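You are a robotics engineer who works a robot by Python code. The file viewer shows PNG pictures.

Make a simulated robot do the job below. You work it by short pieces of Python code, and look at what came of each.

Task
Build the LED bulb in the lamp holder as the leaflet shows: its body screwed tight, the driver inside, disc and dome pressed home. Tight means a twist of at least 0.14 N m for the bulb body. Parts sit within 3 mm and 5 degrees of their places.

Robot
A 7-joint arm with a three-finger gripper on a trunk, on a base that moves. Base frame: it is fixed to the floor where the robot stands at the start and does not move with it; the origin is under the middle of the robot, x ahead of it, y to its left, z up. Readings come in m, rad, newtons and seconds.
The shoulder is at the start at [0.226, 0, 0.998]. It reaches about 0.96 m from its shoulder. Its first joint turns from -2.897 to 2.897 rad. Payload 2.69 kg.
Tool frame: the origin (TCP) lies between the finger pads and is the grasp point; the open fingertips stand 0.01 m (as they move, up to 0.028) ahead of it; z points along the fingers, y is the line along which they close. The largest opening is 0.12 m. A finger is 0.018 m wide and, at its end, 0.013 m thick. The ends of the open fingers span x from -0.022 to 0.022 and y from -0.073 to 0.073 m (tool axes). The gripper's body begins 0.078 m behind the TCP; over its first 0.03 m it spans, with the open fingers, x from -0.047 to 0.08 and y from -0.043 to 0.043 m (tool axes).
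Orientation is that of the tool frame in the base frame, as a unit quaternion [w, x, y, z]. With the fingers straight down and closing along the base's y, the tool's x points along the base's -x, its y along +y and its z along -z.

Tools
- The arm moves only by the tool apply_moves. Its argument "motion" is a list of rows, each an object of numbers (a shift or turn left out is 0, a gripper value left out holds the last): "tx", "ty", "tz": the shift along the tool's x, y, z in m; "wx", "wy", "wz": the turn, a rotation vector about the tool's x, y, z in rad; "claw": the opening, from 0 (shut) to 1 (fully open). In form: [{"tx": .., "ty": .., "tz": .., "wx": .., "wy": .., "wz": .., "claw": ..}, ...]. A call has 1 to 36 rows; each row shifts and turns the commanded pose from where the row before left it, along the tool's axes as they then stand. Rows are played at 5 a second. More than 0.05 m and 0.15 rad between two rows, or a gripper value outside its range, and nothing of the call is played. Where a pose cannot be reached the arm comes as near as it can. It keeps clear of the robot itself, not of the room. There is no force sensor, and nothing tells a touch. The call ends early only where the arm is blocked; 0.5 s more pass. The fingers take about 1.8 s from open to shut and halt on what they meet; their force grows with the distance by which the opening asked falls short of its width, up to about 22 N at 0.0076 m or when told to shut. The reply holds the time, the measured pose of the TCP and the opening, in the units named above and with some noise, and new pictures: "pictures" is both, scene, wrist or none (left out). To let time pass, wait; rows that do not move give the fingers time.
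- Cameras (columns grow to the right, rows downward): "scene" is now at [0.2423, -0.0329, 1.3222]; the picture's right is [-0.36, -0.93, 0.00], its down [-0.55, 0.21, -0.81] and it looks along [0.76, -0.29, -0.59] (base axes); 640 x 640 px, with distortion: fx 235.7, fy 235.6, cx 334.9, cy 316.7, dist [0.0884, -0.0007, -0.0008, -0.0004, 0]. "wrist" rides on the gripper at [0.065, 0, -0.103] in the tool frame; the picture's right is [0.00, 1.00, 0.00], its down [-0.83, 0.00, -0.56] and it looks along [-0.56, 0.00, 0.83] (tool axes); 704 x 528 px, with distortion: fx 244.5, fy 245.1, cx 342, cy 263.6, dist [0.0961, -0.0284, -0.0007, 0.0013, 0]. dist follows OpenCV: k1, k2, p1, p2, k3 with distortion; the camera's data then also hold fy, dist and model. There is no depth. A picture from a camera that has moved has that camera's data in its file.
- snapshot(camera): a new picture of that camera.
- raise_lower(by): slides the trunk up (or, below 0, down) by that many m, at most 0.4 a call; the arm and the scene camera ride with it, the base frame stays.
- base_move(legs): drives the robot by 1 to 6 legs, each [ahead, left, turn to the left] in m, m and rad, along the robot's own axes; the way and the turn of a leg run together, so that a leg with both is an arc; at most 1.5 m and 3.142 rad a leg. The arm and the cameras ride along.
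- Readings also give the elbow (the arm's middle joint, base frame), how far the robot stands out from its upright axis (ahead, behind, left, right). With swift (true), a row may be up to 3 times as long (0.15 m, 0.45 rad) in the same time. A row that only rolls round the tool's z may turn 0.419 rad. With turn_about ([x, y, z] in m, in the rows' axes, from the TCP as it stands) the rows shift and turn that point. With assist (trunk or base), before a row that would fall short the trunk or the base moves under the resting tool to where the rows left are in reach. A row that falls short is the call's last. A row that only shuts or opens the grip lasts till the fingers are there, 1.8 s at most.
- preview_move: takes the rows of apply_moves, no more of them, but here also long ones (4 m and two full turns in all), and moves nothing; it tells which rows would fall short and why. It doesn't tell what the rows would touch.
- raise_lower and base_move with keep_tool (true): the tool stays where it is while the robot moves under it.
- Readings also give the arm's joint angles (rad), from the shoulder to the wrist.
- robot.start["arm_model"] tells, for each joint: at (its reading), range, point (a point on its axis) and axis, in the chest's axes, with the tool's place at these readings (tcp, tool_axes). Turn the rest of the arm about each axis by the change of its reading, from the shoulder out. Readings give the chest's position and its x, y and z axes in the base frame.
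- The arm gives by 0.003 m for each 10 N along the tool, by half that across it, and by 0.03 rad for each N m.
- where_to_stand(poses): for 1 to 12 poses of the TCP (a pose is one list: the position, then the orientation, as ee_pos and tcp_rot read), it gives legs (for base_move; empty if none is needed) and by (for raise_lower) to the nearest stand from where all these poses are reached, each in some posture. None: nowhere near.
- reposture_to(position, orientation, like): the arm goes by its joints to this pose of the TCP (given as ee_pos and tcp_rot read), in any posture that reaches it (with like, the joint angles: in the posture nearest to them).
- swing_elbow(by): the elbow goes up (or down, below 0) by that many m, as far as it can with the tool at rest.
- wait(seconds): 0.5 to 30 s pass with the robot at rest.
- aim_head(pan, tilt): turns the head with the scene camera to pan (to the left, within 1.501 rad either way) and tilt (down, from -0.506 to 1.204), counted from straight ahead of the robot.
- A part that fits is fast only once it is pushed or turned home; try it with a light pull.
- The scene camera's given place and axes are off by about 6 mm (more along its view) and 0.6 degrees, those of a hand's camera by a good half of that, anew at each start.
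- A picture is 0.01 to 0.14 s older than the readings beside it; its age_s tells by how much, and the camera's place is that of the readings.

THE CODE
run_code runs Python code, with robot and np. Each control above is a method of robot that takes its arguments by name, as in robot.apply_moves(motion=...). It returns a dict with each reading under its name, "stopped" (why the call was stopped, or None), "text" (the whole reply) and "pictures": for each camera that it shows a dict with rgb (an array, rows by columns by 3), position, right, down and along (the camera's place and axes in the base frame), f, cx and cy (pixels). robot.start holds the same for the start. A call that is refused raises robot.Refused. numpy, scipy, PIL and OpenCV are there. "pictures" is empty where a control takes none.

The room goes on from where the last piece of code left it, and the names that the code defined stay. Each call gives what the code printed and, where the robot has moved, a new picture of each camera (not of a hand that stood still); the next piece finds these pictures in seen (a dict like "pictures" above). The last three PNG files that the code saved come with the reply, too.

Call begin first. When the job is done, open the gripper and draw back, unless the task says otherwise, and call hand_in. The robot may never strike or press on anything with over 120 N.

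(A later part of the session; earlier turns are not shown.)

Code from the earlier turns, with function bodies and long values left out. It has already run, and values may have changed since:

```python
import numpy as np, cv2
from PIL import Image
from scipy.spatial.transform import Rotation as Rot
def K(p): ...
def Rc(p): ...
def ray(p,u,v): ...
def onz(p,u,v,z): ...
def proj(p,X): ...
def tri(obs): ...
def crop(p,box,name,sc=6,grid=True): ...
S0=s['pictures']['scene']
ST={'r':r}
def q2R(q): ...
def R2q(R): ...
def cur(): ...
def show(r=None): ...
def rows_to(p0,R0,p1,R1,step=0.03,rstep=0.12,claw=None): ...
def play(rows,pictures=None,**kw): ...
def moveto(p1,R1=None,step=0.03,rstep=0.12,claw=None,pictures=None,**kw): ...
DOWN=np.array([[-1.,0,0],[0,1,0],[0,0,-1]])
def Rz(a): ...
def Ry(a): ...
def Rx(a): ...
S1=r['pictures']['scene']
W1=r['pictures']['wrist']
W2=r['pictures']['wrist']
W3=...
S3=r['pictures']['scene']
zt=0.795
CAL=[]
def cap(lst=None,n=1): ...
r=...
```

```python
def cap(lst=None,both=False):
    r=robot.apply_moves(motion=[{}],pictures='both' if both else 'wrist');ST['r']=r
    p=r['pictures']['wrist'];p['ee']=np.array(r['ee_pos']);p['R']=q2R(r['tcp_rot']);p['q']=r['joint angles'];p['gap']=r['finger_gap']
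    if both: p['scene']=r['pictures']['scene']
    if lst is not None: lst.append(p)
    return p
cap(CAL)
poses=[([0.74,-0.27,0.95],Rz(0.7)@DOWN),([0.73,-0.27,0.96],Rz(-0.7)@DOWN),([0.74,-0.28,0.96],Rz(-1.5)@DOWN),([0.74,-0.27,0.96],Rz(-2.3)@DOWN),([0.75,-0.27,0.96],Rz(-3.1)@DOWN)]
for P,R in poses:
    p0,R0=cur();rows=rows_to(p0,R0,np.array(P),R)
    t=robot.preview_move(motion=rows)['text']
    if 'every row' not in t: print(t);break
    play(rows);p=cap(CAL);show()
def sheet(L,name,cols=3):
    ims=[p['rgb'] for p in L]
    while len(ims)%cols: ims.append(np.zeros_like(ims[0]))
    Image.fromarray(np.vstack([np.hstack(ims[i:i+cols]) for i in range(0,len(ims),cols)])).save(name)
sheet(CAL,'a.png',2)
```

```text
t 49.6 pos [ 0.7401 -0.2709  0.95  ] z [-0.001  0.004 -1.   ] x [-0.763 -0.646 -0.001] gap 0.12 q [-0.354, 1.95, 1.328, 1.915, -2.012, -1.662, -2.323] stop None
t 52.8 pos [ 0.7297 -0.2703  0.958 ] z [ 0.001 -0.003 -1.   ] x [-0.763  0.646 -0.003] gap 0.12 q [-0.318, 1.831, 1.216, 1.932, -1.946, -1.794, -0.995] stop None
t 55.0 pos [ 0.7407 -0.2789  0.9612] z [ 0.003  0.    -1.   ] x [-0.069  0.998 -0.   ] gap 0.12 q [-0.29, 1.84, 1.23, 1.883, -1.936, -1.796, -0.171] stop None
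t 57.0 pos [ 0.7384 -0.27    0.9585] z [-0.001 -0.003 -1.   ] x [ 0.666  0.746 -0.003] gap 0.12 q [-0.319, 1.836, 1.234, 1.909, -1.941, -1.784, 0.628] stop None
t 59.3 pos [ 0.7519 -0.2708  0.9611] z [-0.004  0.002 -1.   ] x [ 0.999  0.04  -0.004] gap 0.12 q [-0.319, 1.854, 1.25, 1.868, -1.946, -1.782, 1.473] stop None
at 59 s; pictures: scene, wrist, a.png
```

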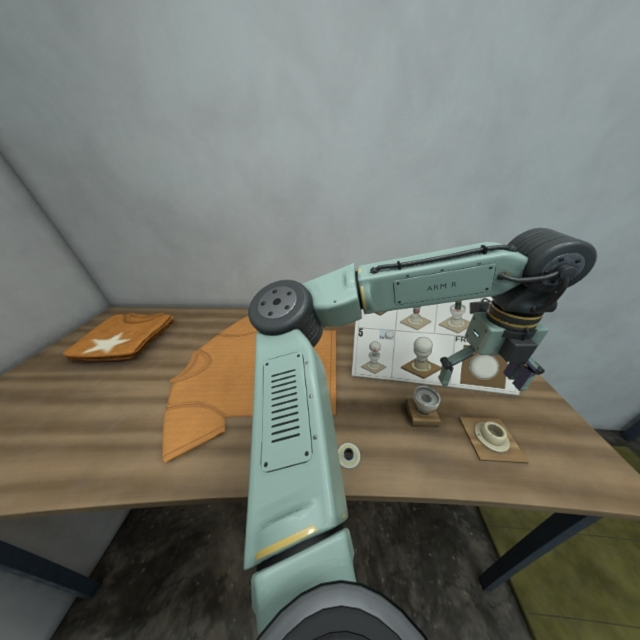

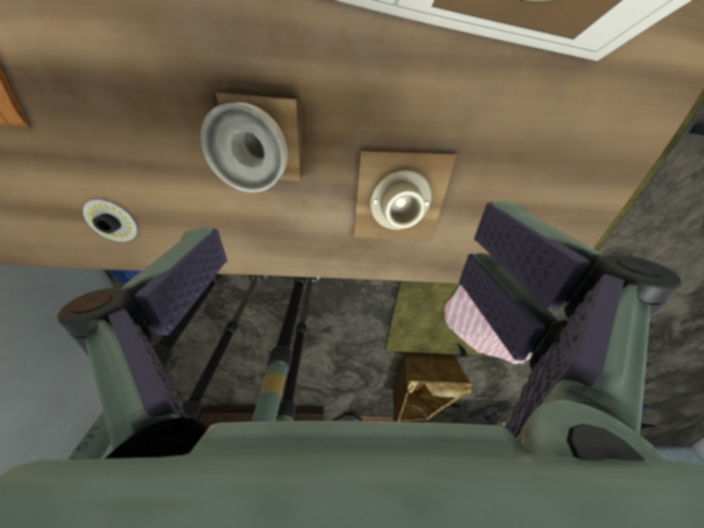

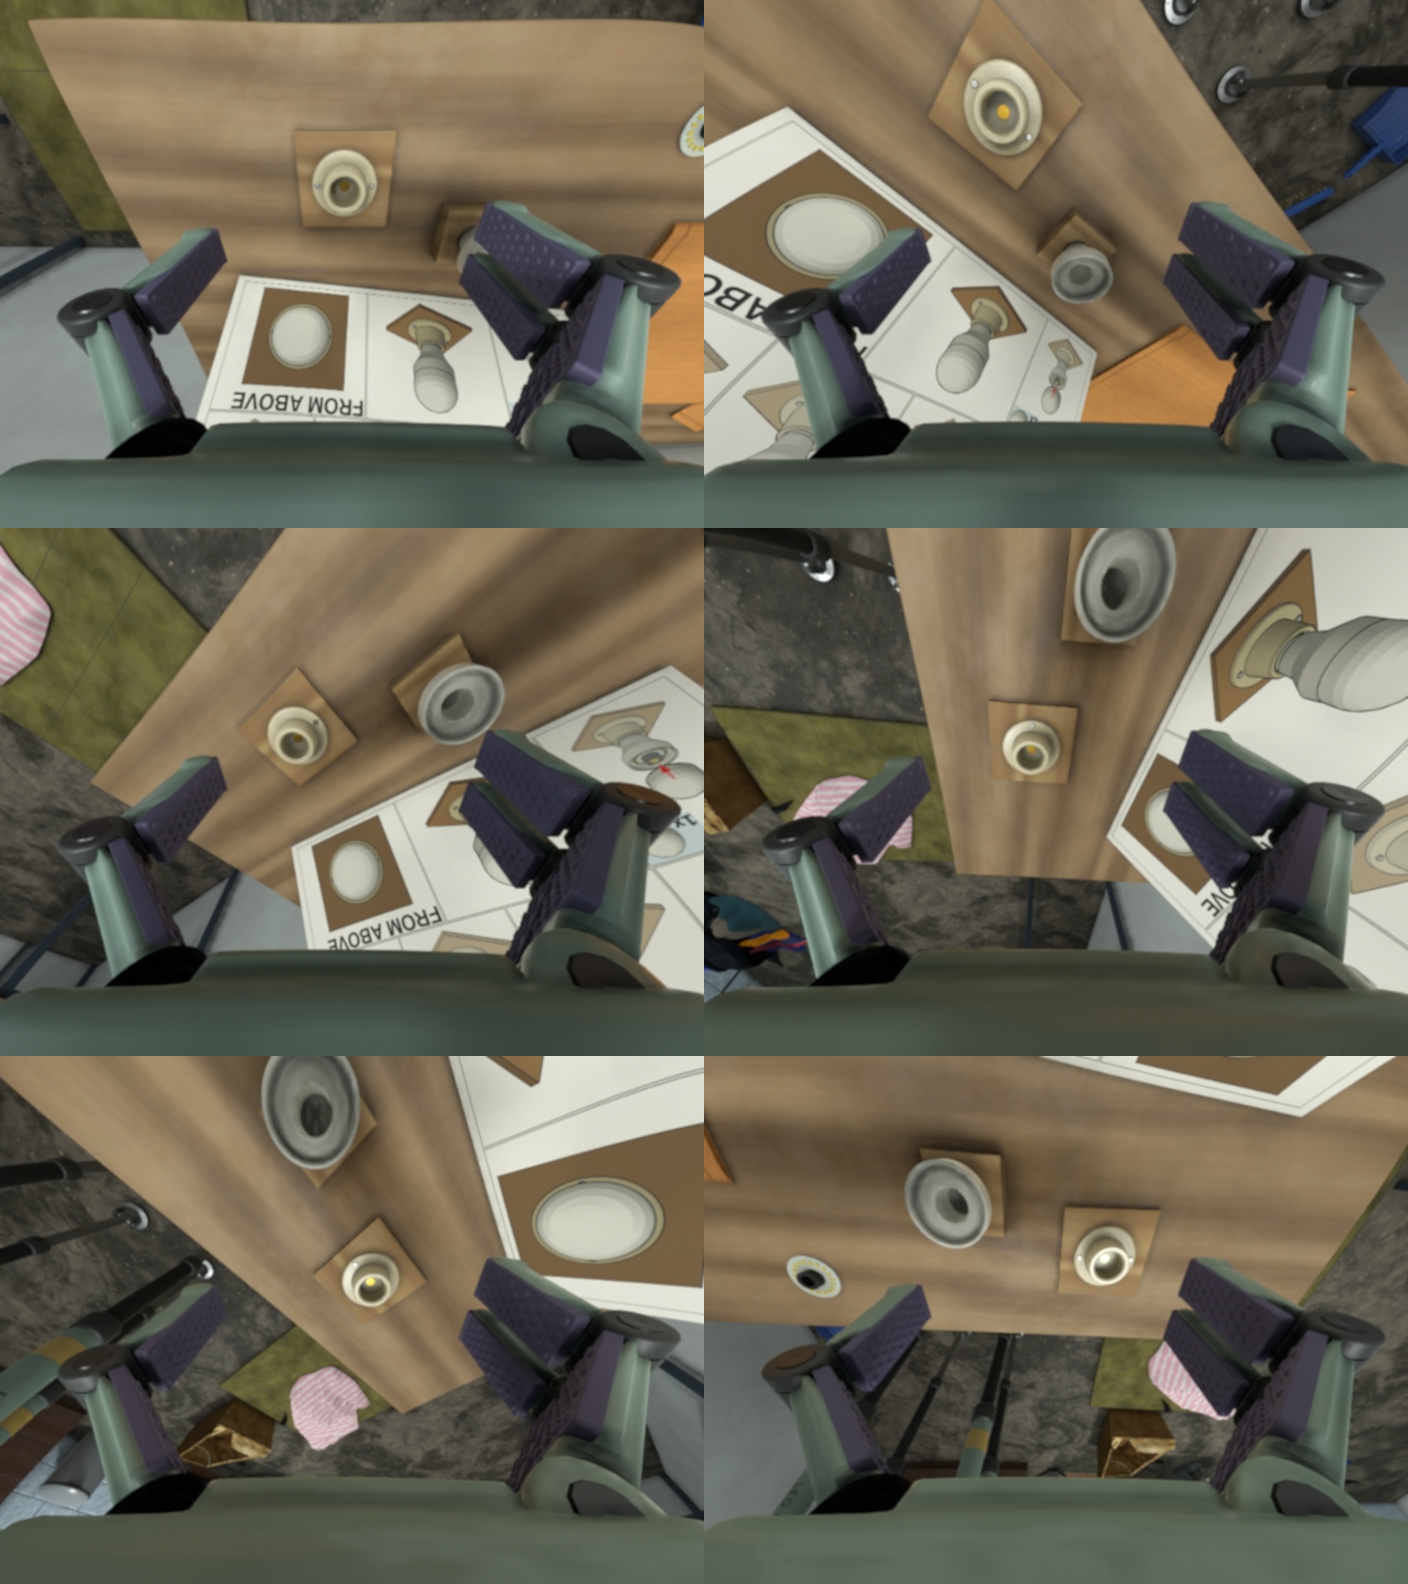

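```python
poses=[([0.72,-0.32,0.90],Rz(-2.4)@DOWN),([0.72,-0.32,0.90],Rz(-1.2)@DOWN),([0.72,-0.32,0.90],Rx(0.5)@Rz(-0.5)@DOWN),([0.72,-0.32,0.90],DOWN),([0.72,-0.30,0.91],Ry(-0.55)@DOWN),([0.74,-0.28,0.95],Rx(-0.45)@DOWN),([0.78,-0.20,0.94],DOWN),([0.76,-0.20,0.94],Ry(0.3)@DOWN),([0.69,-0.03,0.88],DOWN)]
for i,(P,R) in enumerate(poses):
    if i==8: moveto([0.69,-0.03,0.95],DOWN)
    p0,R0=cur();rows=rows_to(p0,R0,np.array(P),R)
    t=robot.preview_move(motion=rows)['text']
    if 'every row' not in t: print(i,t);continue
    play(rows);p=cap(CAL);show()
sheet(CAL[6:],'a.png',3)
```

```text
t 61.3 pos [ 0.7199 -0.3201  0.8996] z [ 0.007  0.003 -1.   ] x [0.738 0.675 0.007] gap 0.12 q [-0.209, 1.901, 1.436, 1.922, -1.922, -1.581, 0.672] stop None
t 64.1 pos [ 0.7201 -0.3202  0.8992] z [-0.001  0.003 -1.   ] x [-0.366  0.931  0.003] gap 0.12 q [-0.213, 1.911, 1.445, 1.92, -1.934, -1.569, -0.525] stop None
t 66.5 pos [ 0.7204 -0.3207  0.8989] z [ 0.002  0.474 -0.88 ] x [-0.876  0.426  0.227] gap 0.12 q [0.131, 2.019, 1.723, 1.62, -2.066, -1.906, -1.175] stop None
t 68.5 pos [ 0.7188 -0.319   0.9005] z [-0.002 -0.    -1.   ] x [-1.    -0.002  0.002] gap 0.12 q [-0.215, 1.923, 1.449, 1.918, -1.948, -1.56, -1.719] stop None
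t 70.2 pos [ 0.7214 -0.3008  0.9098] z [ 0.522  0.001 -0.853] x [-0.853 -0.002 -0.522] gap 0.12 q [-0.192, 1.955, 1.401, 2.243, -1.487, -1.717, -2.047] stop None
t 72.7 pos [ 0.7396 -0.2782  0.951 ] z [-0.    -0.431 -0.902] x [-1.     0.002 -0.   ] gap 0.12 q [-0.51, 1.569, 1.094, 2.119, -1.794, -1.529, -1.649] stop None
t 74.2 pos [ 0.7784 -0.2009  0.9392] z [-0.    -0.006 -1.   ] x [-1.     0.002 -0.   ] gap 0.12 q [-0.517, 1.796, 1.239, 1.953, -1.911, -1.778, -1.503] stop None
t 75.4 pos [ 0.7605 -0.1999  0.9411] z [-0.301  0.003 -0.954] x [-0.954  0.004  0.301] gap 0.12 q [-0.494, 1.82, 1.326, 1.805, -2.178, -1.798, -1.421] stop None
t 79.2 pos [ 0.6896 -0.0296  0.8804] z [-0.006  0.002 -1.   ] x [-1.     0.004  0.006] gap 0.12 q [-1.143, 1.731, 1.216, 2.449, -1.951, -1.672, -1.346] stop None
at 79 s; pictures: scene, wrist
```

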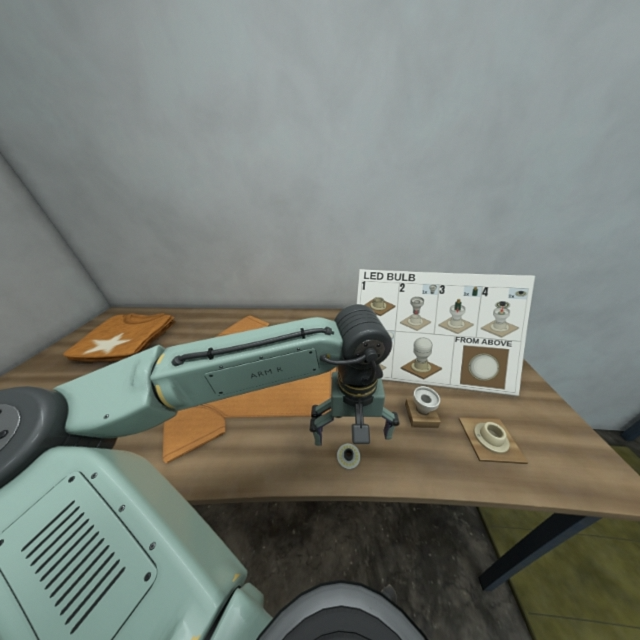

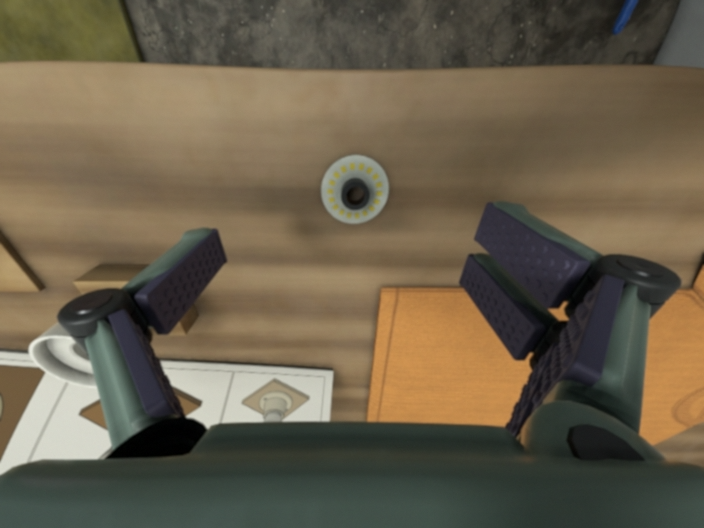

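View /workdir/runs/start0/a.png

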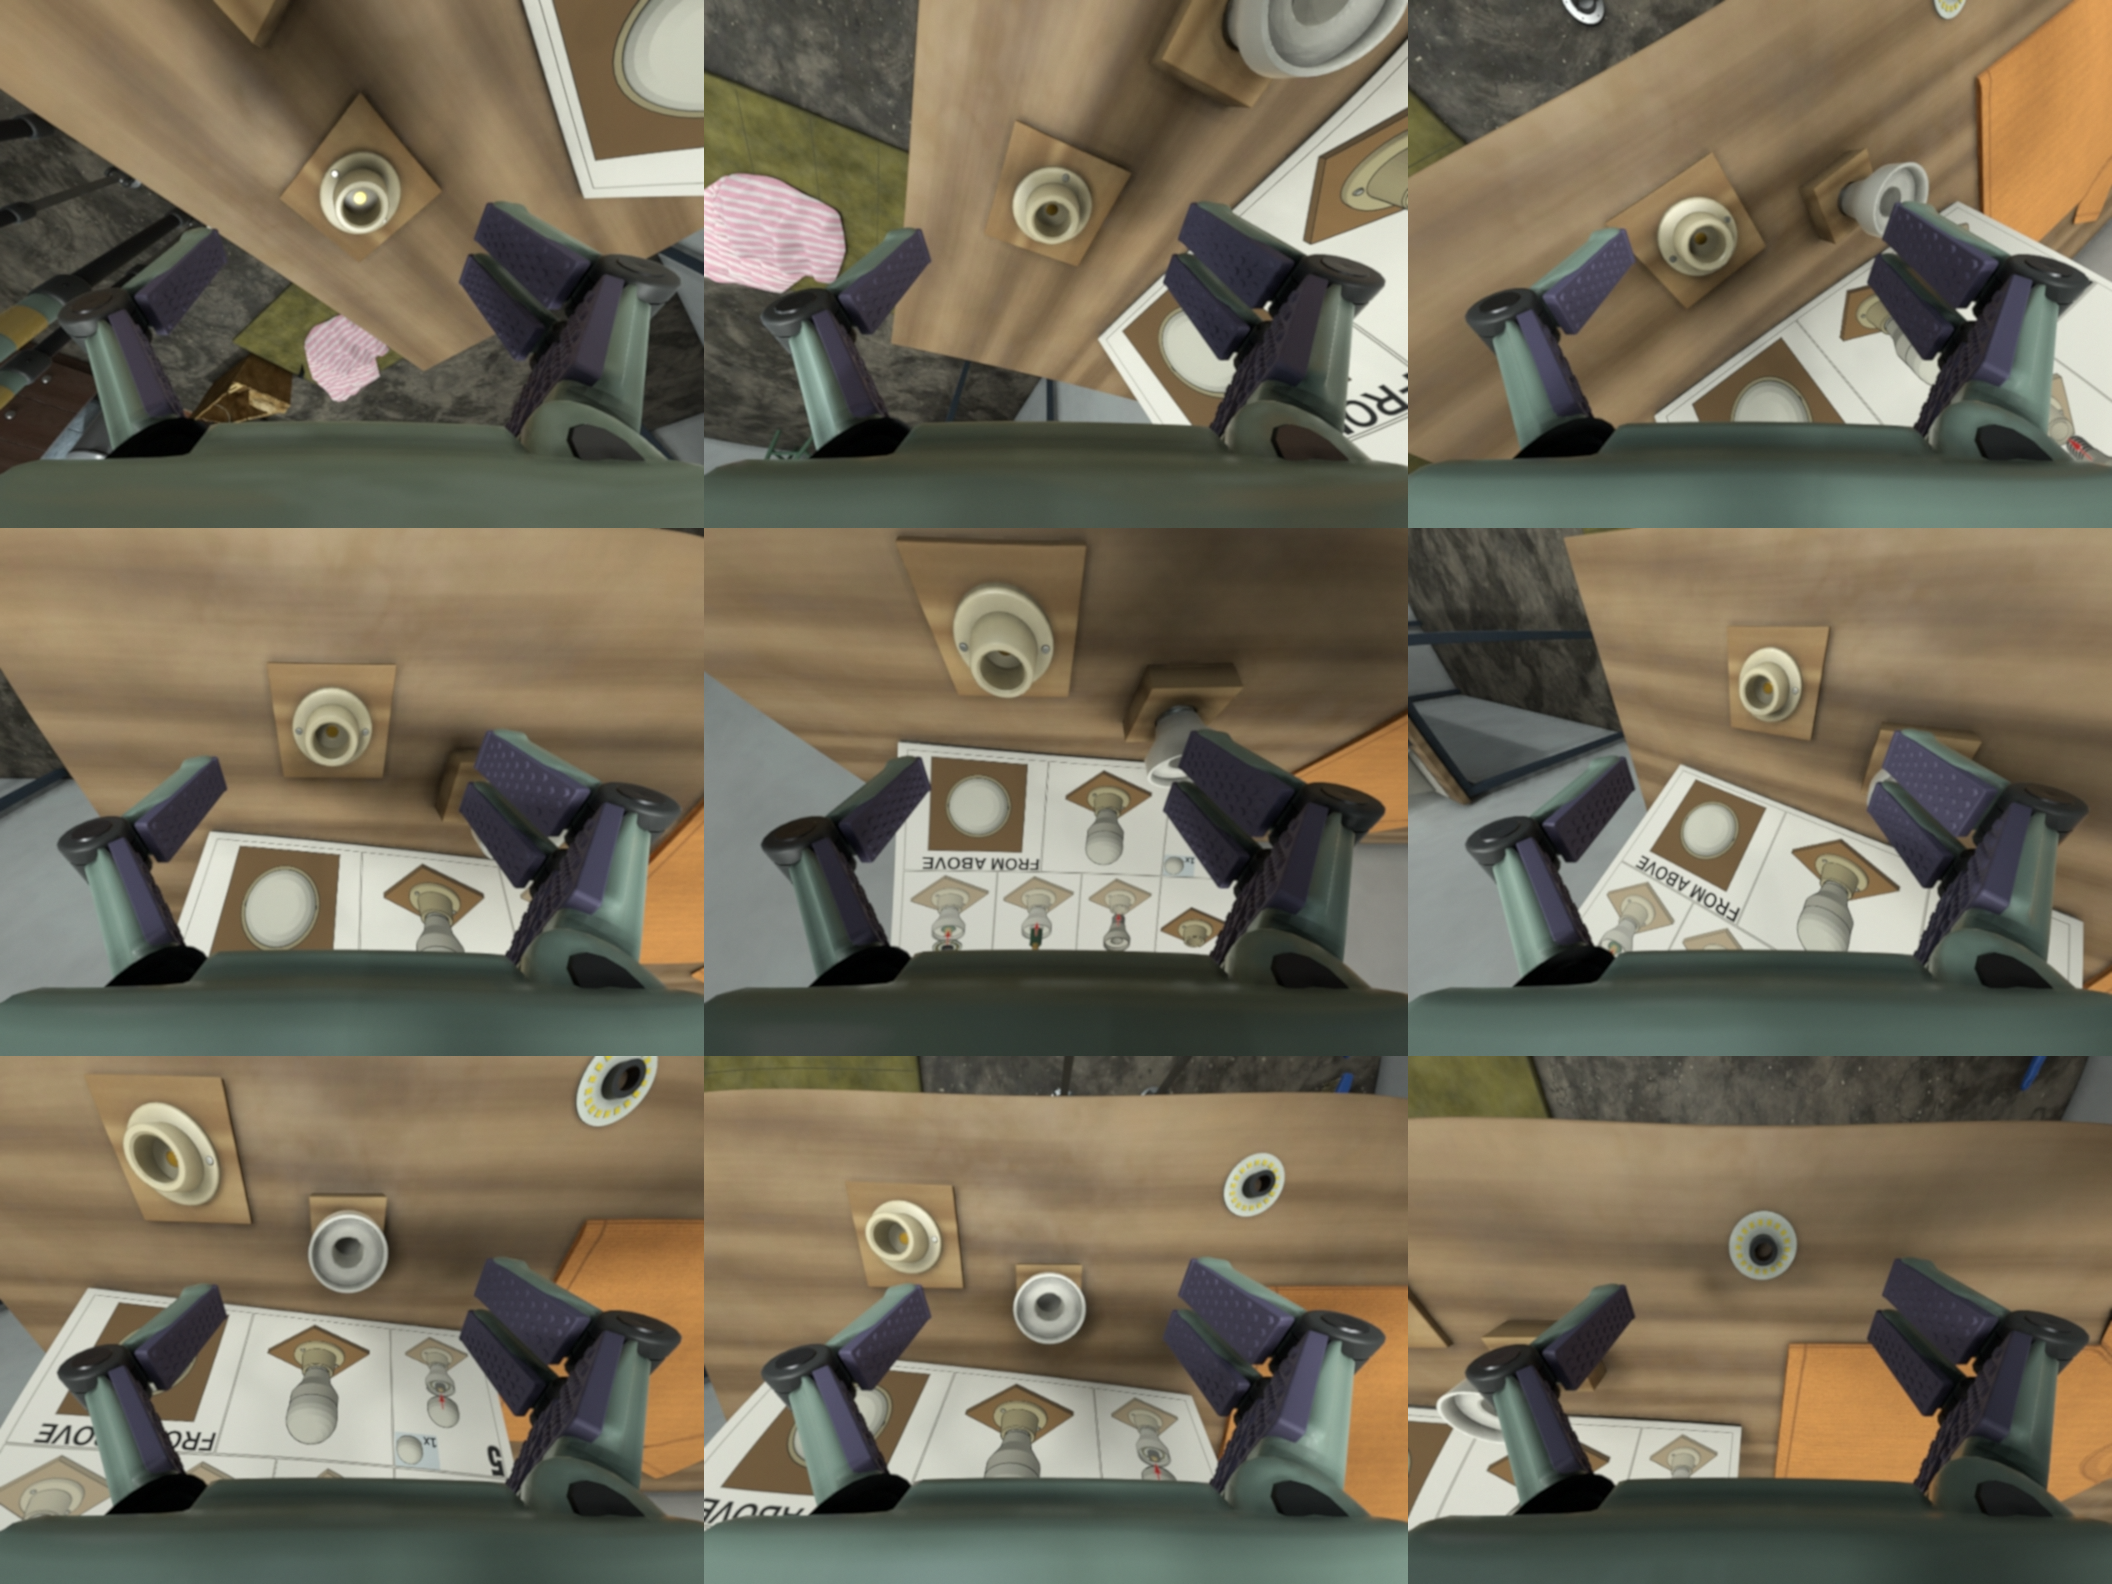

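```python
C=CAL
def T(obs): 
    X,e=tri([(C[i],u,v) for i,u,v in obs]);print(X.round(4),np.abs(e).max());return X
sq=[T([(0,264,288),(1,116,150),(2,312,317),(9,240,318),(10,230,229),(12,116,248)]),
    T([(0,349,295),(2,383,288),(9,340,326),(10,324,232),(11,358,282),(12,225,259) ]),
    T([(0,344,390),(2,412,371),(10,320,325),(11,323,362),(12,196,366)]),
    T([(0,242,385),(2,335,404),(10,225,323),(11,270,324),(12,57,358)])]
gold=T([(0,344,185),(1,299,112),(2,298,210),(3,327,222),(4,371,225),(6,360,198),(7,348,210),(8,293,239),(9,331,204)])
ht=T([(0,345,191),(2,297,217),(6,361,209),(7,348,216),(9,332,210),(10,298,141),(11,352,162),(12,156,98)])
bt=T([(1,378,273),(2,462,175),(5,244,147),(12,348,195),(13,346,252)])
dc=T([(5,110,220),(13,551,129),(14,355,189)])
# mounts as given
for p in C:
    print((p['R'].T@(p['position']-p['ee'])).round(4),Rot.from_matrix(p['R'].T@Rc(p)).as_rotvec().round(4))
```

```text
[ 0.8446 -0.4245  0.8193] 5.5
[ 0.8616 -0.3207  0.8153] 8.6
[ 0.9075 -0.3245  0.9087] 4.4
[ 0.8967 -0.4225  0.907 ] 23.3
[ 0.7262 -0.3292  0.8074] 5.3
[ 0.7232 -0.3273  0.8297] 9.1
[ 0.7777 -0.1943  0.857 ] 7.9
[ 0.6813 -0.0154  0.7991] 5.9
[ 0.0652  0.0004 -0.1018] [-0.4621 -0.4602  1.5191]
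[ 0.0649  0.0006 -0.1011] [-0.4633 -0.4627  1.5177]
[ 6.510e-02 -1.000e-04 -1.034e-01] [-0.463  -0.4586  1.5188]
[ 0.0659 -0.0018 -0.1025] [-0.4643 -0.4614  1.5174]
[ 0.0656 -0.0005 -0.1017] [-0.4622 -0.459   1.5181]
[ 0.0643 -0.0003 -0.1023] [-0.4623 -0.4571  1.5176]
[ 0.0639 -0.0017 -0.102 ] [-0.4618 -0.463   1.5169]
[ 0.0658 -0.0014 -0.1027] [-0.4629 -0.4634  1.5181]
[ 0.0659  0.     -0.1046] [-0.4621 -0.4576  1.5186]
[ 6.520e-02 -1.000e-04 -1.034e-01] [-0.461  -0.4605  1.5172]
[ 0.0652  0.0014 -0.1045] [-0.4619 -0.4614  1.5151]
[ 0.0658  0.0008 -0.1022] [-0.4619 -0.461   1.5168]
[ 0.0649 -0.0008 -0.1038] [-0.4631 -0.4606  1.5185]
[ 0.0654  0.0003 -0.1022] [-0.4635 -0.462   1.5144]
[ 0.0655  0.0012 -0.103 ] [-0.463  -0.4591  1.516 ]
at 79 s; pictures: none, as the robot has not moved
```

```python
from scipy.optimize import least_squares
from scipy import ndimage as ndi
Mt=np.mean([p['R'].T@(p['position']-p['ee']) for p in C],0)
MR=Rot.from_matrix(np.array([p['R'].T@Rc(p) for p in C])).mean().as_matrix()
print(Mt,MR)
KW=K(C[0]);DW=np.array(C[0]['dist'],float)
def orth(R):
    u,_,v=np.linalg.svd(R);return u@v
def pj(Y,Kk=KW,D=DW):
    x=Y[:,0]/Y[:,2];y=Y[:,1]/Y[:,2];r2=x*x+y*y;k=1+D[0]*r2+D[1]*r2*r2
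    xd=x*k+2*D[2]*x*y+D[3]*(r2+2*x*x);yd=y*k+D[2]*(r2+2*y*y)+2*D[3]*x*y
    return np.c_[Kk[0,0]*xd+Kk[0,2],Kk[1,1]*yd+Kk[1,2]]
def toolpose(p,mode='cam'):
    if mode=='cam':
        R=orth(Rc(p))@MR.T;return p['position']-R@Mt,R
    return p['ee'],p['R']
def campose(p,m,mode='cam',d=None):
    t,R=toolpose(p,mode)
    if d is not None: t=t+d[:3];R=Rot.from_rotvec(d[3:]).as_matrix()@R
    return t+R@(Mt+m[:3]),R@MR@Rot.from_rotvec(m[3:]).as_matrix()
PT=[[(0,264,288),(1,116,150),(2,312,317),(9,240,318),(10,230,229),(12,116,248)],
[(0,349,295),(2,383,288),(9,340,326),(10,324,232),(11,358,282),(12,225,259)],
[(0,344,390),(2,412,371),(10,320,325),(11,323,362),(12,196,366)],
[(0,242,385),(2,335,404),(10,225,323),(11,270,324),(12,57,358)],
[(0,344,185),(1,299,112),(2,298,210),(3,327,222),(4,371,225),(6,360,198),(7,348,210),(8,293,239),(9,331,204)],
[(0,345,191),(2,297,217),(6,361,209),(7,348,216),(9,332,210),(10,298,141),(11,352,162),(12,156,98)],
[(1,378,273),(2,462,175),(5,244,147),(12,348,195),(13,346,252)],[(5,110,220),(13,551,129),(14,355,189)]]
X0=np.array(sq+[gold,ht,bt,dc])
for mode in('cam','ee'):
    def f(x):
        X=x[6:].reshape(-1,3);o=[]
        for j,ob in enumerate(PT):
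            for i,u,v in ob:
                t,R=campose(C[i],x[:6],mode);o+=list(pj((X[j:j+1]-t)@R)[0]-[u,v])
        return np.r_[o,x[:3]/0.004,x[3:6]/0.007]
    so=least_squares(f,np.r_[np.zeros(6),X0.ravel()],loss='soft_l1',x_scale=0.001)
    print(mode,so.cost,so.x[:6].round(4),np.median(np.abs(so.fun)));print(so.x[6:].reshape(-1,3).round(4))
    if mode=='cam': m0=so.x[:6].copy();X1=so.x[6:].reshape(-1,3).copy()
```

```text
[ 0.06524804 -0.00012208 -0.10273857] [[ 3.86379923e-03 -8.31218170e-01 -5.55932931e-01]
 [ 9.99992518e-01  3.10745870e-03  2.30386457e-03]
 [-1.87475471e-04 -5.55937674e-01  8.31223958e-01]]
cam 79.13977975534752 [-0.0045 -0.0015  0.0087 -0.003  -0.003  -0.0014] 0.5774846675834908
[[ 0.844  -0.4223  0.8187]
 [ 0.8623 -0.3227  0.8124]
 [ 0.906  -0.3264  0.905 ]
 [ 0.8961 -0.4287  0.9058]
 [ 0.7253 -0.3287  0.8136]
 [ 0.7241 -0.3277  0.8323]
 [ 0.7768 -0.198   0.8596]
 [ 0.6828 -0.0203  0.7977]]
ee 73.27051912397188 [-0.006  -0.0023  0.009   0.      0.0005 -0.0033] 0.5870489430429185
[[ 0.847  -0.4236  0.8163]
 [ 0.8614 -0.3229  0.8134]
 [ 0.9113 -0.3273  0.9022]
 [ 0.9006 -0.4303  0.903 ]
 [ 0.7265 -0.3294  0.8132]
 [ 0.7256 -0.3285  0.8313]
 [ 0.7766 -0.1985  0.8612]
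 [ 0.6833 -0.0223  0.8001]]
at 79 s; pictures: none, as the robot has not moved
```

```python
# static mask of open fingers in the wrist picture
stack=np.array([p['rgb'].astype(float) for p in C])
FM=np.zeros((528,704),np.uint8)
for poly in ([(232,258),(220,222),(182,225),(120,283),(70,290),(50,320),(100,455),(0,460),(0,528),(704,528),(704,460),(650,450),(660,310),(686,285),(660,255),(590,248),(528,198),(484,197),(454,280),(512,364),(520,380),(500,418),(205,418),(185,410),(160,342),(175,335)],):
    cv2.fillPoly(FM,[np.array(poly)],1)
def lab(p):
    if 'lab' not in p: p['lab']=cv2.cvtColor(cv2.GaussianBlur(p['rgb'].astype(np.float32)/255,(0,0),0.6),cv2.COLOR_RGB2LAB)
    return p['lab']
def circ(c,r,n=48,ax=None,a0=0,a1=2*np.pi):
    a=np.linspace(a0,a1,n,endpoint=False);P=np.c_[np.cos(a),np.sin(a),0*a];Tn=np.c_[-np.sin(a),np.cos(a),0*a]
    if ax is not None: P=P@ax.T;Tn=Tn@ax.T
    return np.asarray(c)+r*P,Tn
def seg(a,b,n=16,m=0.1):
    t=np.linspace(m,1-m,n)[:,None];return a+(b-a)*t,np.tile((b-a)/np.linalg.norm(b-a),(n,1))
def find_edges(p,uv,nrm,w,wt,thr,mask=FM):
    # wt: weights on Lab; edge = max of d(wt.lab)/dn
    g=lab(p)@np.array(wt,np.float32);sx=np.arange(-w-1,w+1.01,0.25)
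    xy=uv[:,None,:]+sx[None,:,None]*nrm[:,None,:]
    v=ndi.map_coordinates(g,[xy[...,1],xy[...,0]],order=1,mode='nearest')
    d=(v[:,8:]-v[:,:-8])/2;ss=sx[4:-4]
    k=d.argmax(1);ok=(k>0)&(k<len(ss)-1)&(d.max(1)>thr);k=np.clip(k,1,len(ss)-2);i=np.arange(len(k))
    a,b,c=d[i,k-1],d[i,k],d[i,k+1];off=ss[k]+0.25*0.5*(a-c)/np.minimum(a-2*b+c,-1e-6)
    H,Wd=g.shape
    ok&=(uv[:,0]>6)&(uv[:,0]<Wd-7)&(uv[:,1]>6)&(uv[:,1]<H-7)
    if mask is not None: ok&=mask[np.clip(uv[:,1],0,H-1).astype(int),np.clip(uv[:,0],0,Wd-1).astype(int)]==0
    return uv+off[:,None]*nrm,ok
def pn(P,Tn,t,R,Kk=KW,D=DW):
    Y=(P-t)@R;uv=pj(Y,Kk,D);d=pj((P+1e-4*Tn-t)@R,Kk,D)-uv;d/=np.linalg.norm(d,axis=1)[:,None]
    good=(Y[:,2]>0.02)&(np.hypot(Y[:,0],Y[:,1])<1.7*Y[:,2])
    return uv,np.c_[-d[:,1],d[:,0]],good   # for ccw-from-above curves seen from above, normal points outward
def model(g):
    q=g[:12].reshape(4,3);cs=[]
    for a,b in((0,3),(3,2),(2,1),(1,0)): cs.append(seg(q[a],q[b])+((-1,0,0),))
    cs.append(circ(g[12:15],g[15])+((-1,0,0),))      # flange
    cs.append(circ(g[16:19],g[19])+((0,0.7,1.5),))   # body rim
    cs.append(circ(g[20:23],g[23])+((-.7,1.5,1),))   # disc
    cs.append(seg(np.array([g[24],-0.0,g[26]]),np.array([g[25],-0.55,g[26]]),30,0.02)+((-1,-1,-1),))
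    return cs
g0=np.r_[X1[:4].ravel(),X1[4,:2],0.812,0.033,X1[6],0.029,X1[7],0.024,0.618,0.618,0.8]
def draw(p,t,R,cs,Kk=KW,D=DW,sc=1):
    im=cv2.resize(p['rgb'],None,fx=sc,fy=sc,interpolation=cv2.INTER_CUBIC)
    for c in cs:
        uv,n,good=pn(c[0],c[1],t,R,Kk,D)
        for a,b in zip(uv[good],n[good]):
            a=(a+.5)*sc-.5
            cv2.line(im,tuple(np.round(a).astype(int)),tuple(np.round(a+4*b).astype(int)),(255,0,0),1)
    return {'rgb':im}
sheet([draw(C[i],*campose(C[i],m0),model(g0)) for i in (0,5,9,12)],'a.png',2)
```

```text
at 79 s; pictures: a.png
```

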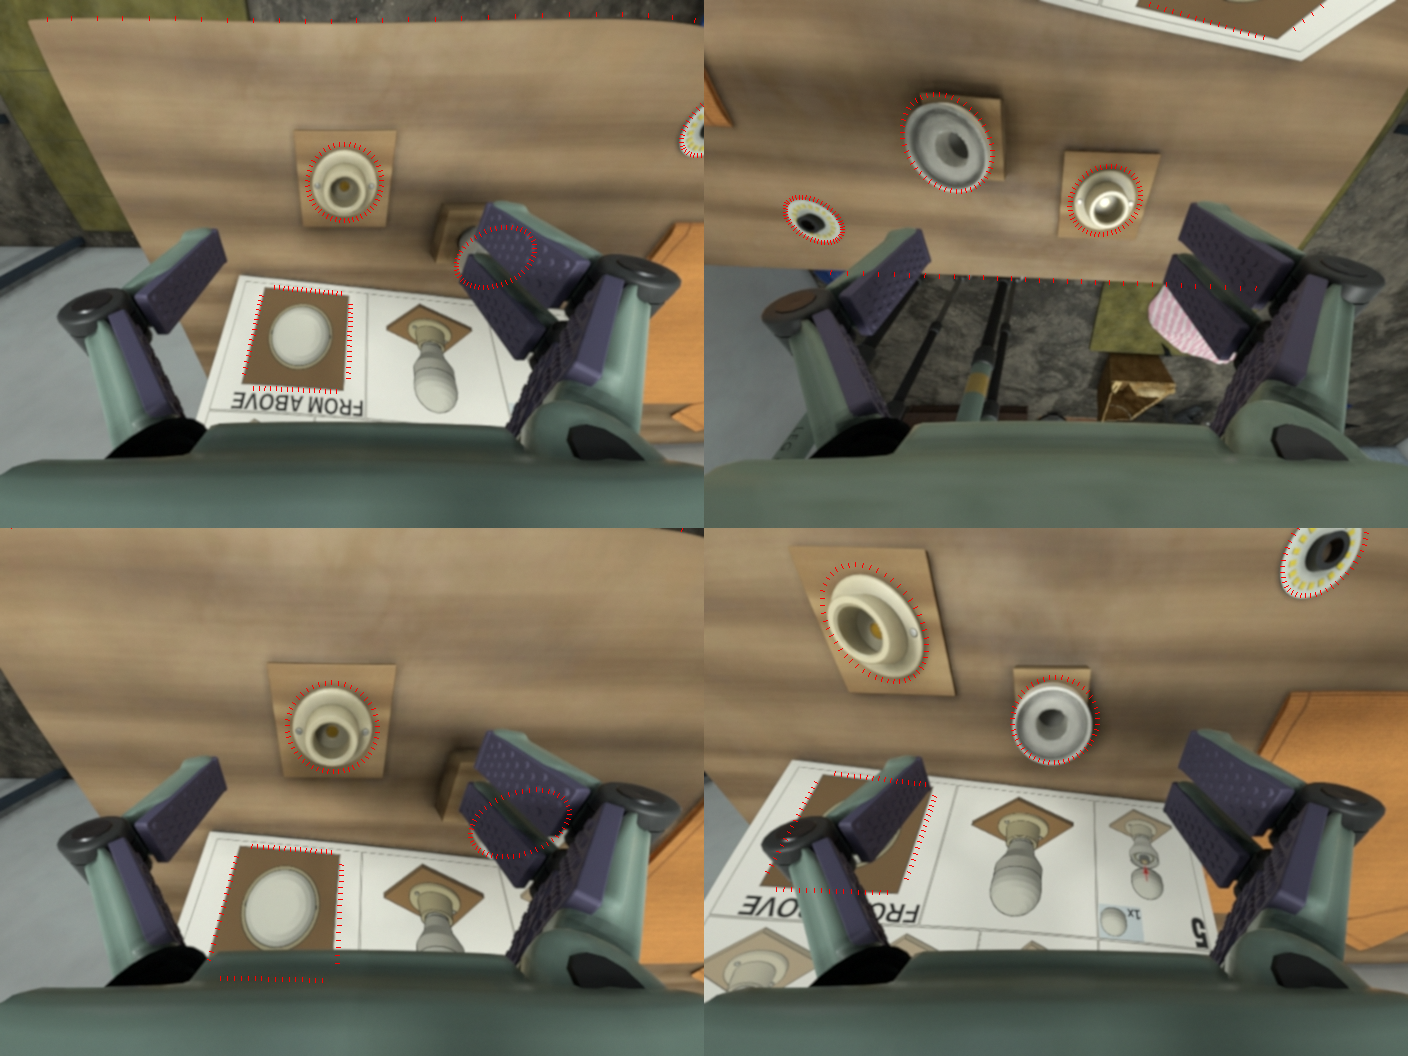

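```python
from scipy.sparse import lil_matrix
def runfit(mode,m,g,ws=(7,5,3,2,2),sp=0.0008,sr=0.002):
    N=len(C);d=np.zeros((N,6))
    for w in ws:
        obs=[]
        cs=model(g)
        for i,p in enumerate(C):
            t,R=campose(p,m,mode,d[i]);o=[]
            for j,c in enumerate(cs):
                uv,n,good=pn(c[0],c[1],t,R)
                e,ok=find_edges(p,uv,n,w,c[2],2.0);ok&=good
                if j==5: # only the far half of the rim is a clean outline
                    v=g[16:18]-t[:2];dist=np.linalg.norm(v);v/=dist
                    ok&=((c[0][:,:2]-g[16:18])@v>-0.005)|(dist<0.03)
                o.append((e[ok],n[ok],ok))
            obs.append(o)
        def f(x):
            m=x[:6];g=x[6:6+len(g0)];d=x[6+len(g0):].reshape(N,6);cs=model(g);out=[]
            for i,p in enumerate(C):
                t,R=campose(p,m,mode,d[i])
                P=np.vstack([c[0][o[2]] for c,o in zip(cs,obs[i])]);e=np.vstack([o[0] for o in obs[i]]);n=np.vstack([o[1] for o in obs[i]])
                rr=((pj((P-t)@R)-e)*n).sum(1)/0.5
                out.append(np.sign(rr)*np.sqrt(np.log1p(rr**2))*0.6)
            return np.r_[np.concatenate(out),m[:3]/0.005,m[3:]/0.007,(d/np.r_[[sp]*3,[sr]*3]).ravel(),(g-g0)/0.02]
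        so=least_squares(f,np.r_[m,g,d.ravel()],x_scale=0.001,max_nfev=12)
        m=so.x[:6];g=so.x[6:6+len(g0)];d=so.x[6+len(g0):].reshape(N,6)
    print(mode,'cost',so.cost,'n',len(so.fun),'m',m.round(4),'\n flange',g[12:16].round(4),'body',g[16:20].round(4),'disc',g[20:24].round(4),'edge',g[24:].round(4),'\n dstd',d.std(0).round(4))
    return m,g,d
g0[15]=0.030;g0[19]=0.028;g0[23]=0.023
mA,gA,dA=runfit('cam',m0,g0.copy())
mB,gB,dB=runfit('ee',mA,gA.copy())
```

```text
cam cost 71.6662652800328 n 1570 m [-0.0046 -0.002   0.0063  0.0024  0.0004  0.0006] 
 flange [ 0.7253 -0.3287  0.8103  0.0306] body [ 0.7762 -0.1991  0.8715  0.0274] disc [ 0.6835 -0.0212  0.8011  0.0243] edge [0.6175 0.6147 0.7988] 
 dstd [0.0003 0.0006 0.0006 0.0006 0.0007 0.0006]
ee cost 96.787392776175 n 1562 m [-0.0052 -0.0022  0.0063  0.0023  0.001  -0.0009] 
 flange [ 0.7261 -0.3291  0.8109  0.0305] body [ 0.7767 -0.1996  0.8717  0.0274] disc [ 0.6839 -0.0223  0.8016  0.0242] edge [0.6181 0.6162 0.7996] 
 dstd [0.0005 0.0004 0.0006 0.0006 0.0008 0.0007]
at 79 s; pictures: none, as the robot has not moved
```

```python
MM=mA.copy()
def fix(p,d=None):
    t,R=campose(p,MM,'cam',d);q=dict(p);q['position']=t;q['right'],q['down'],q['along']=R.T
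    q['tp'],q['tR']=toolpose(p,'cam');return q
F=[fix(p,d) for p,d in zip(C,dA)]
def view(p,X,half=0.06,n=600,up=(0,0,1),curves=(),name=None):
    # virtual pinhole view centred on X, upright
    o=p['position'];z=np.asarray(X)-o;D=np.linalg.norm(z);z/=D
    x=np.cross(z,up);x/=np.linalg.norm(x);y=np.cross(z,x);f=n/2*D/half
    u,v=np.meshgrid(np.arange(n)-n/2,np.arange(n)-n/2)
    d=u[...,None]*x+v[...,None]*y+f*z
    uv=pj(d.reshape(-1,3)@Rc(p),K(p),np.array(p['dist'],float)).reshape(n,n,2).astype(np.float32)
    im=cv2.remap(p['rgb'],uv[...,0],uv[...,1],cv2.INTER_CUBIC)
    cols=[(255,0,0),(0,255,0),(0,128,255),(255,0,255),(255,255,0),(0,255,255)]
    for k,P in enumerate(curves):
        Y=np.atleast_2d(P)-o;a=np.c_[Y@x,Y@y]/(Y@z)[:,None]*f+n/2
        for b in a: cv2.circle(im,(int(round(b[0])),int(round(b[1]))),1,cols[k%6],-1)
    if name: Image.fromarray(im).save(name)
    return {'rgb':im}
H=np.array([0.7254,-0.3287]);Bd=np.array([0.7762,-0.1991]);Dc=np.array([0.6835,-0.0212])
def cz(c,z,r,n=40): return circ([c[0],c[1],z],r,n)[0]
sheet([view(F[i],[*H,0.82],0.045,500,curves=[cz(H,0.8335,0.0195),cz(H,0.8335,0.0145)]) for i in (9,10,12)]+[view(F[i],[*Bd,0.85],0.05,500,curves=[cz(Bd,0.8715,0.0274)]) for i in (8,7,12)]+[view(fix(W1),[*Bd,0.85],0.05,500),view(fix(W3),[*Bd,0.85],0.05,500),view(F[12],[*Dc,0.805],0.035,500)],'a.png',3)
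```

```text
at 79 s; pictures: a.png
```

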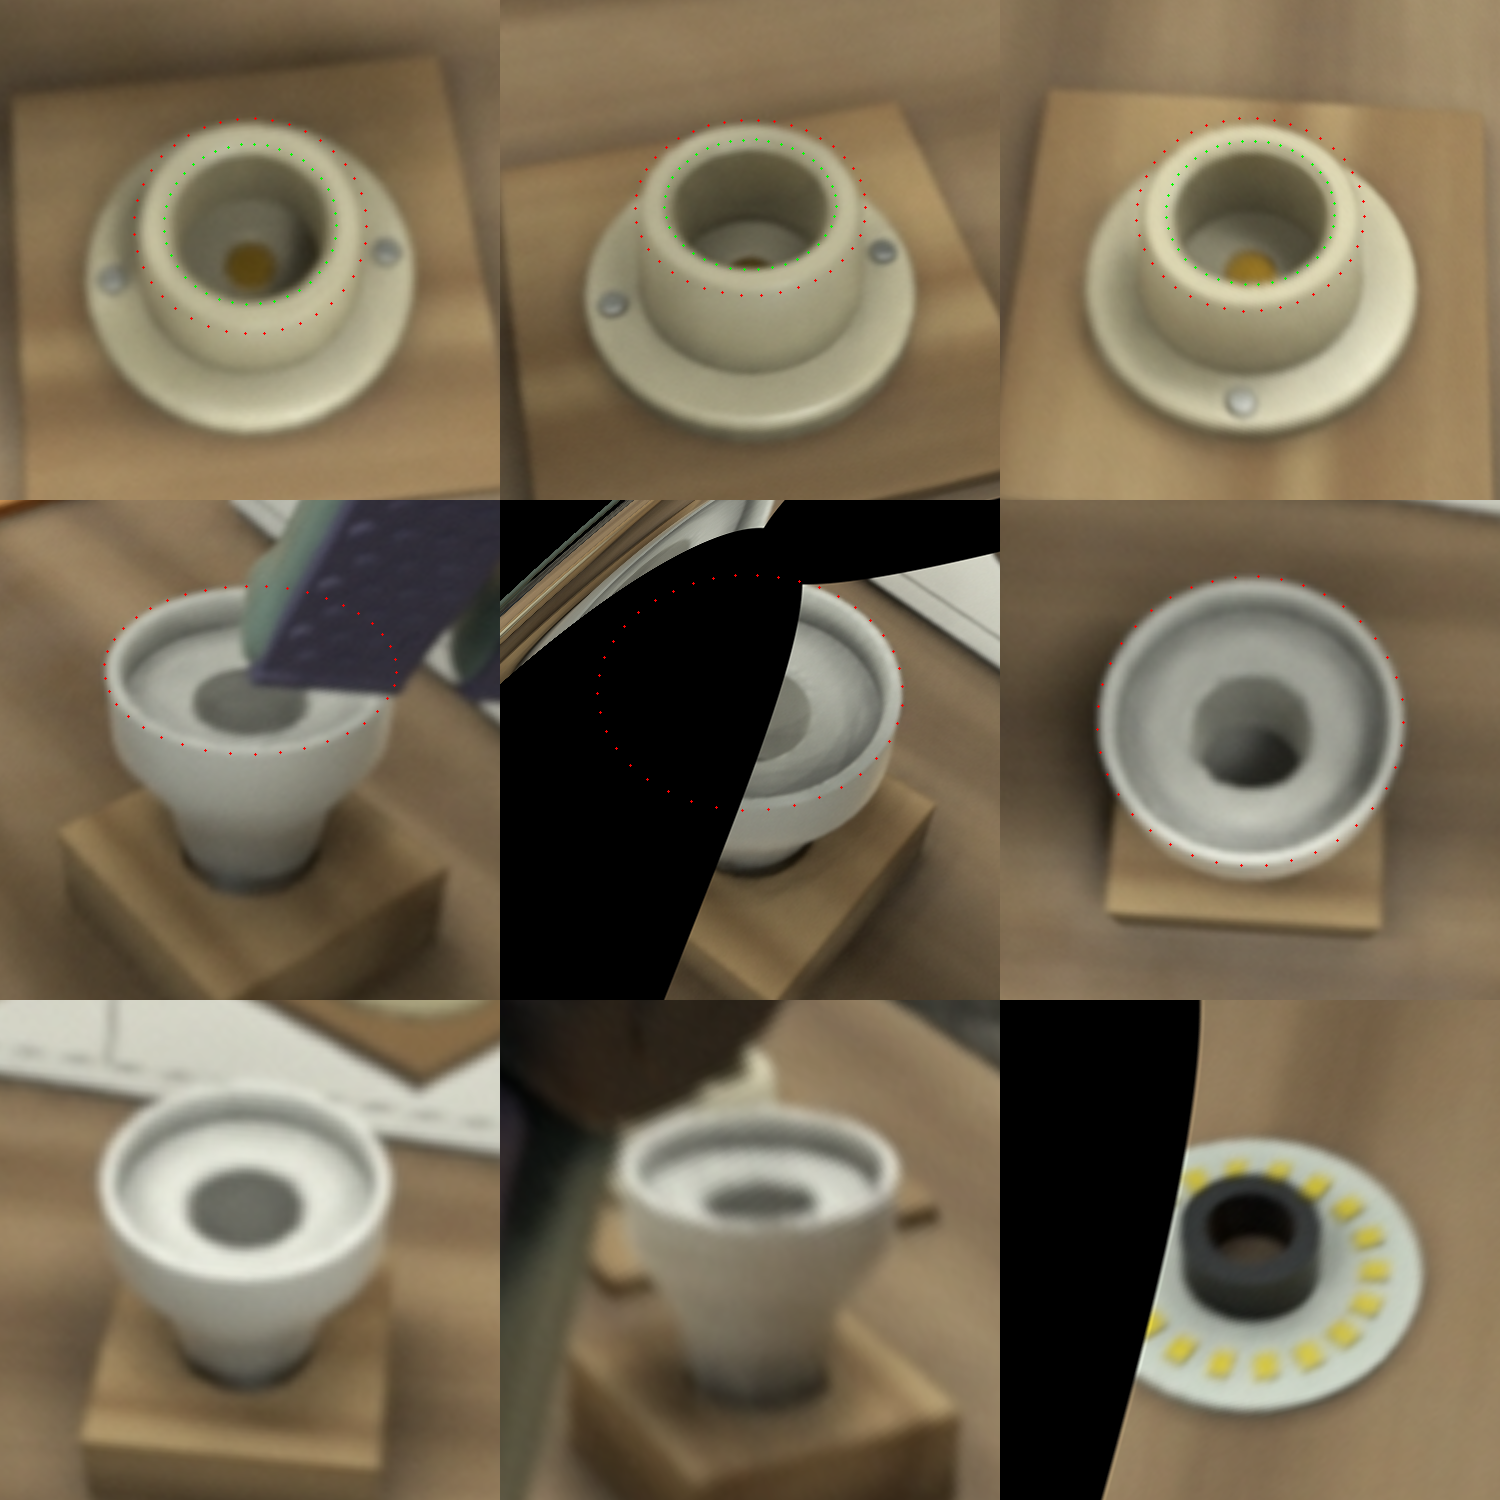

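```python
def grip(c,n=1):
    r=robot.apply_moves(motion=[{'claw':float(c)}]+[{}]*n);ST['r']=r;return r['finger_gap']
moveto([0.66,-0.10,0.97],Rz(0)@DOWN)
r=robot.aim_head(pan=-0.4,tilt=0.85);ST['r']=r
FG=[]
for c in (0.55,0.46,0.2,0.0):
    print(c,grip(c,2));p=cap(FG,both=True)
L=[{'rgb':p['rgb']} for p in FG]
sheet(L,'a.png',2)
sheet([view(p['scene'],p['ee'],0.09,600,curves=[p['ee']+np.array([[0,0,-k*0.01] for k in range(4)])]) for p in FG],'b.png',2)
```

```text
0.55 0.0665
0.46 0.0553
0.2 0.0236
0.0 0.0
at 89 s; pictures: scene, wrist, a.png, b.png
```

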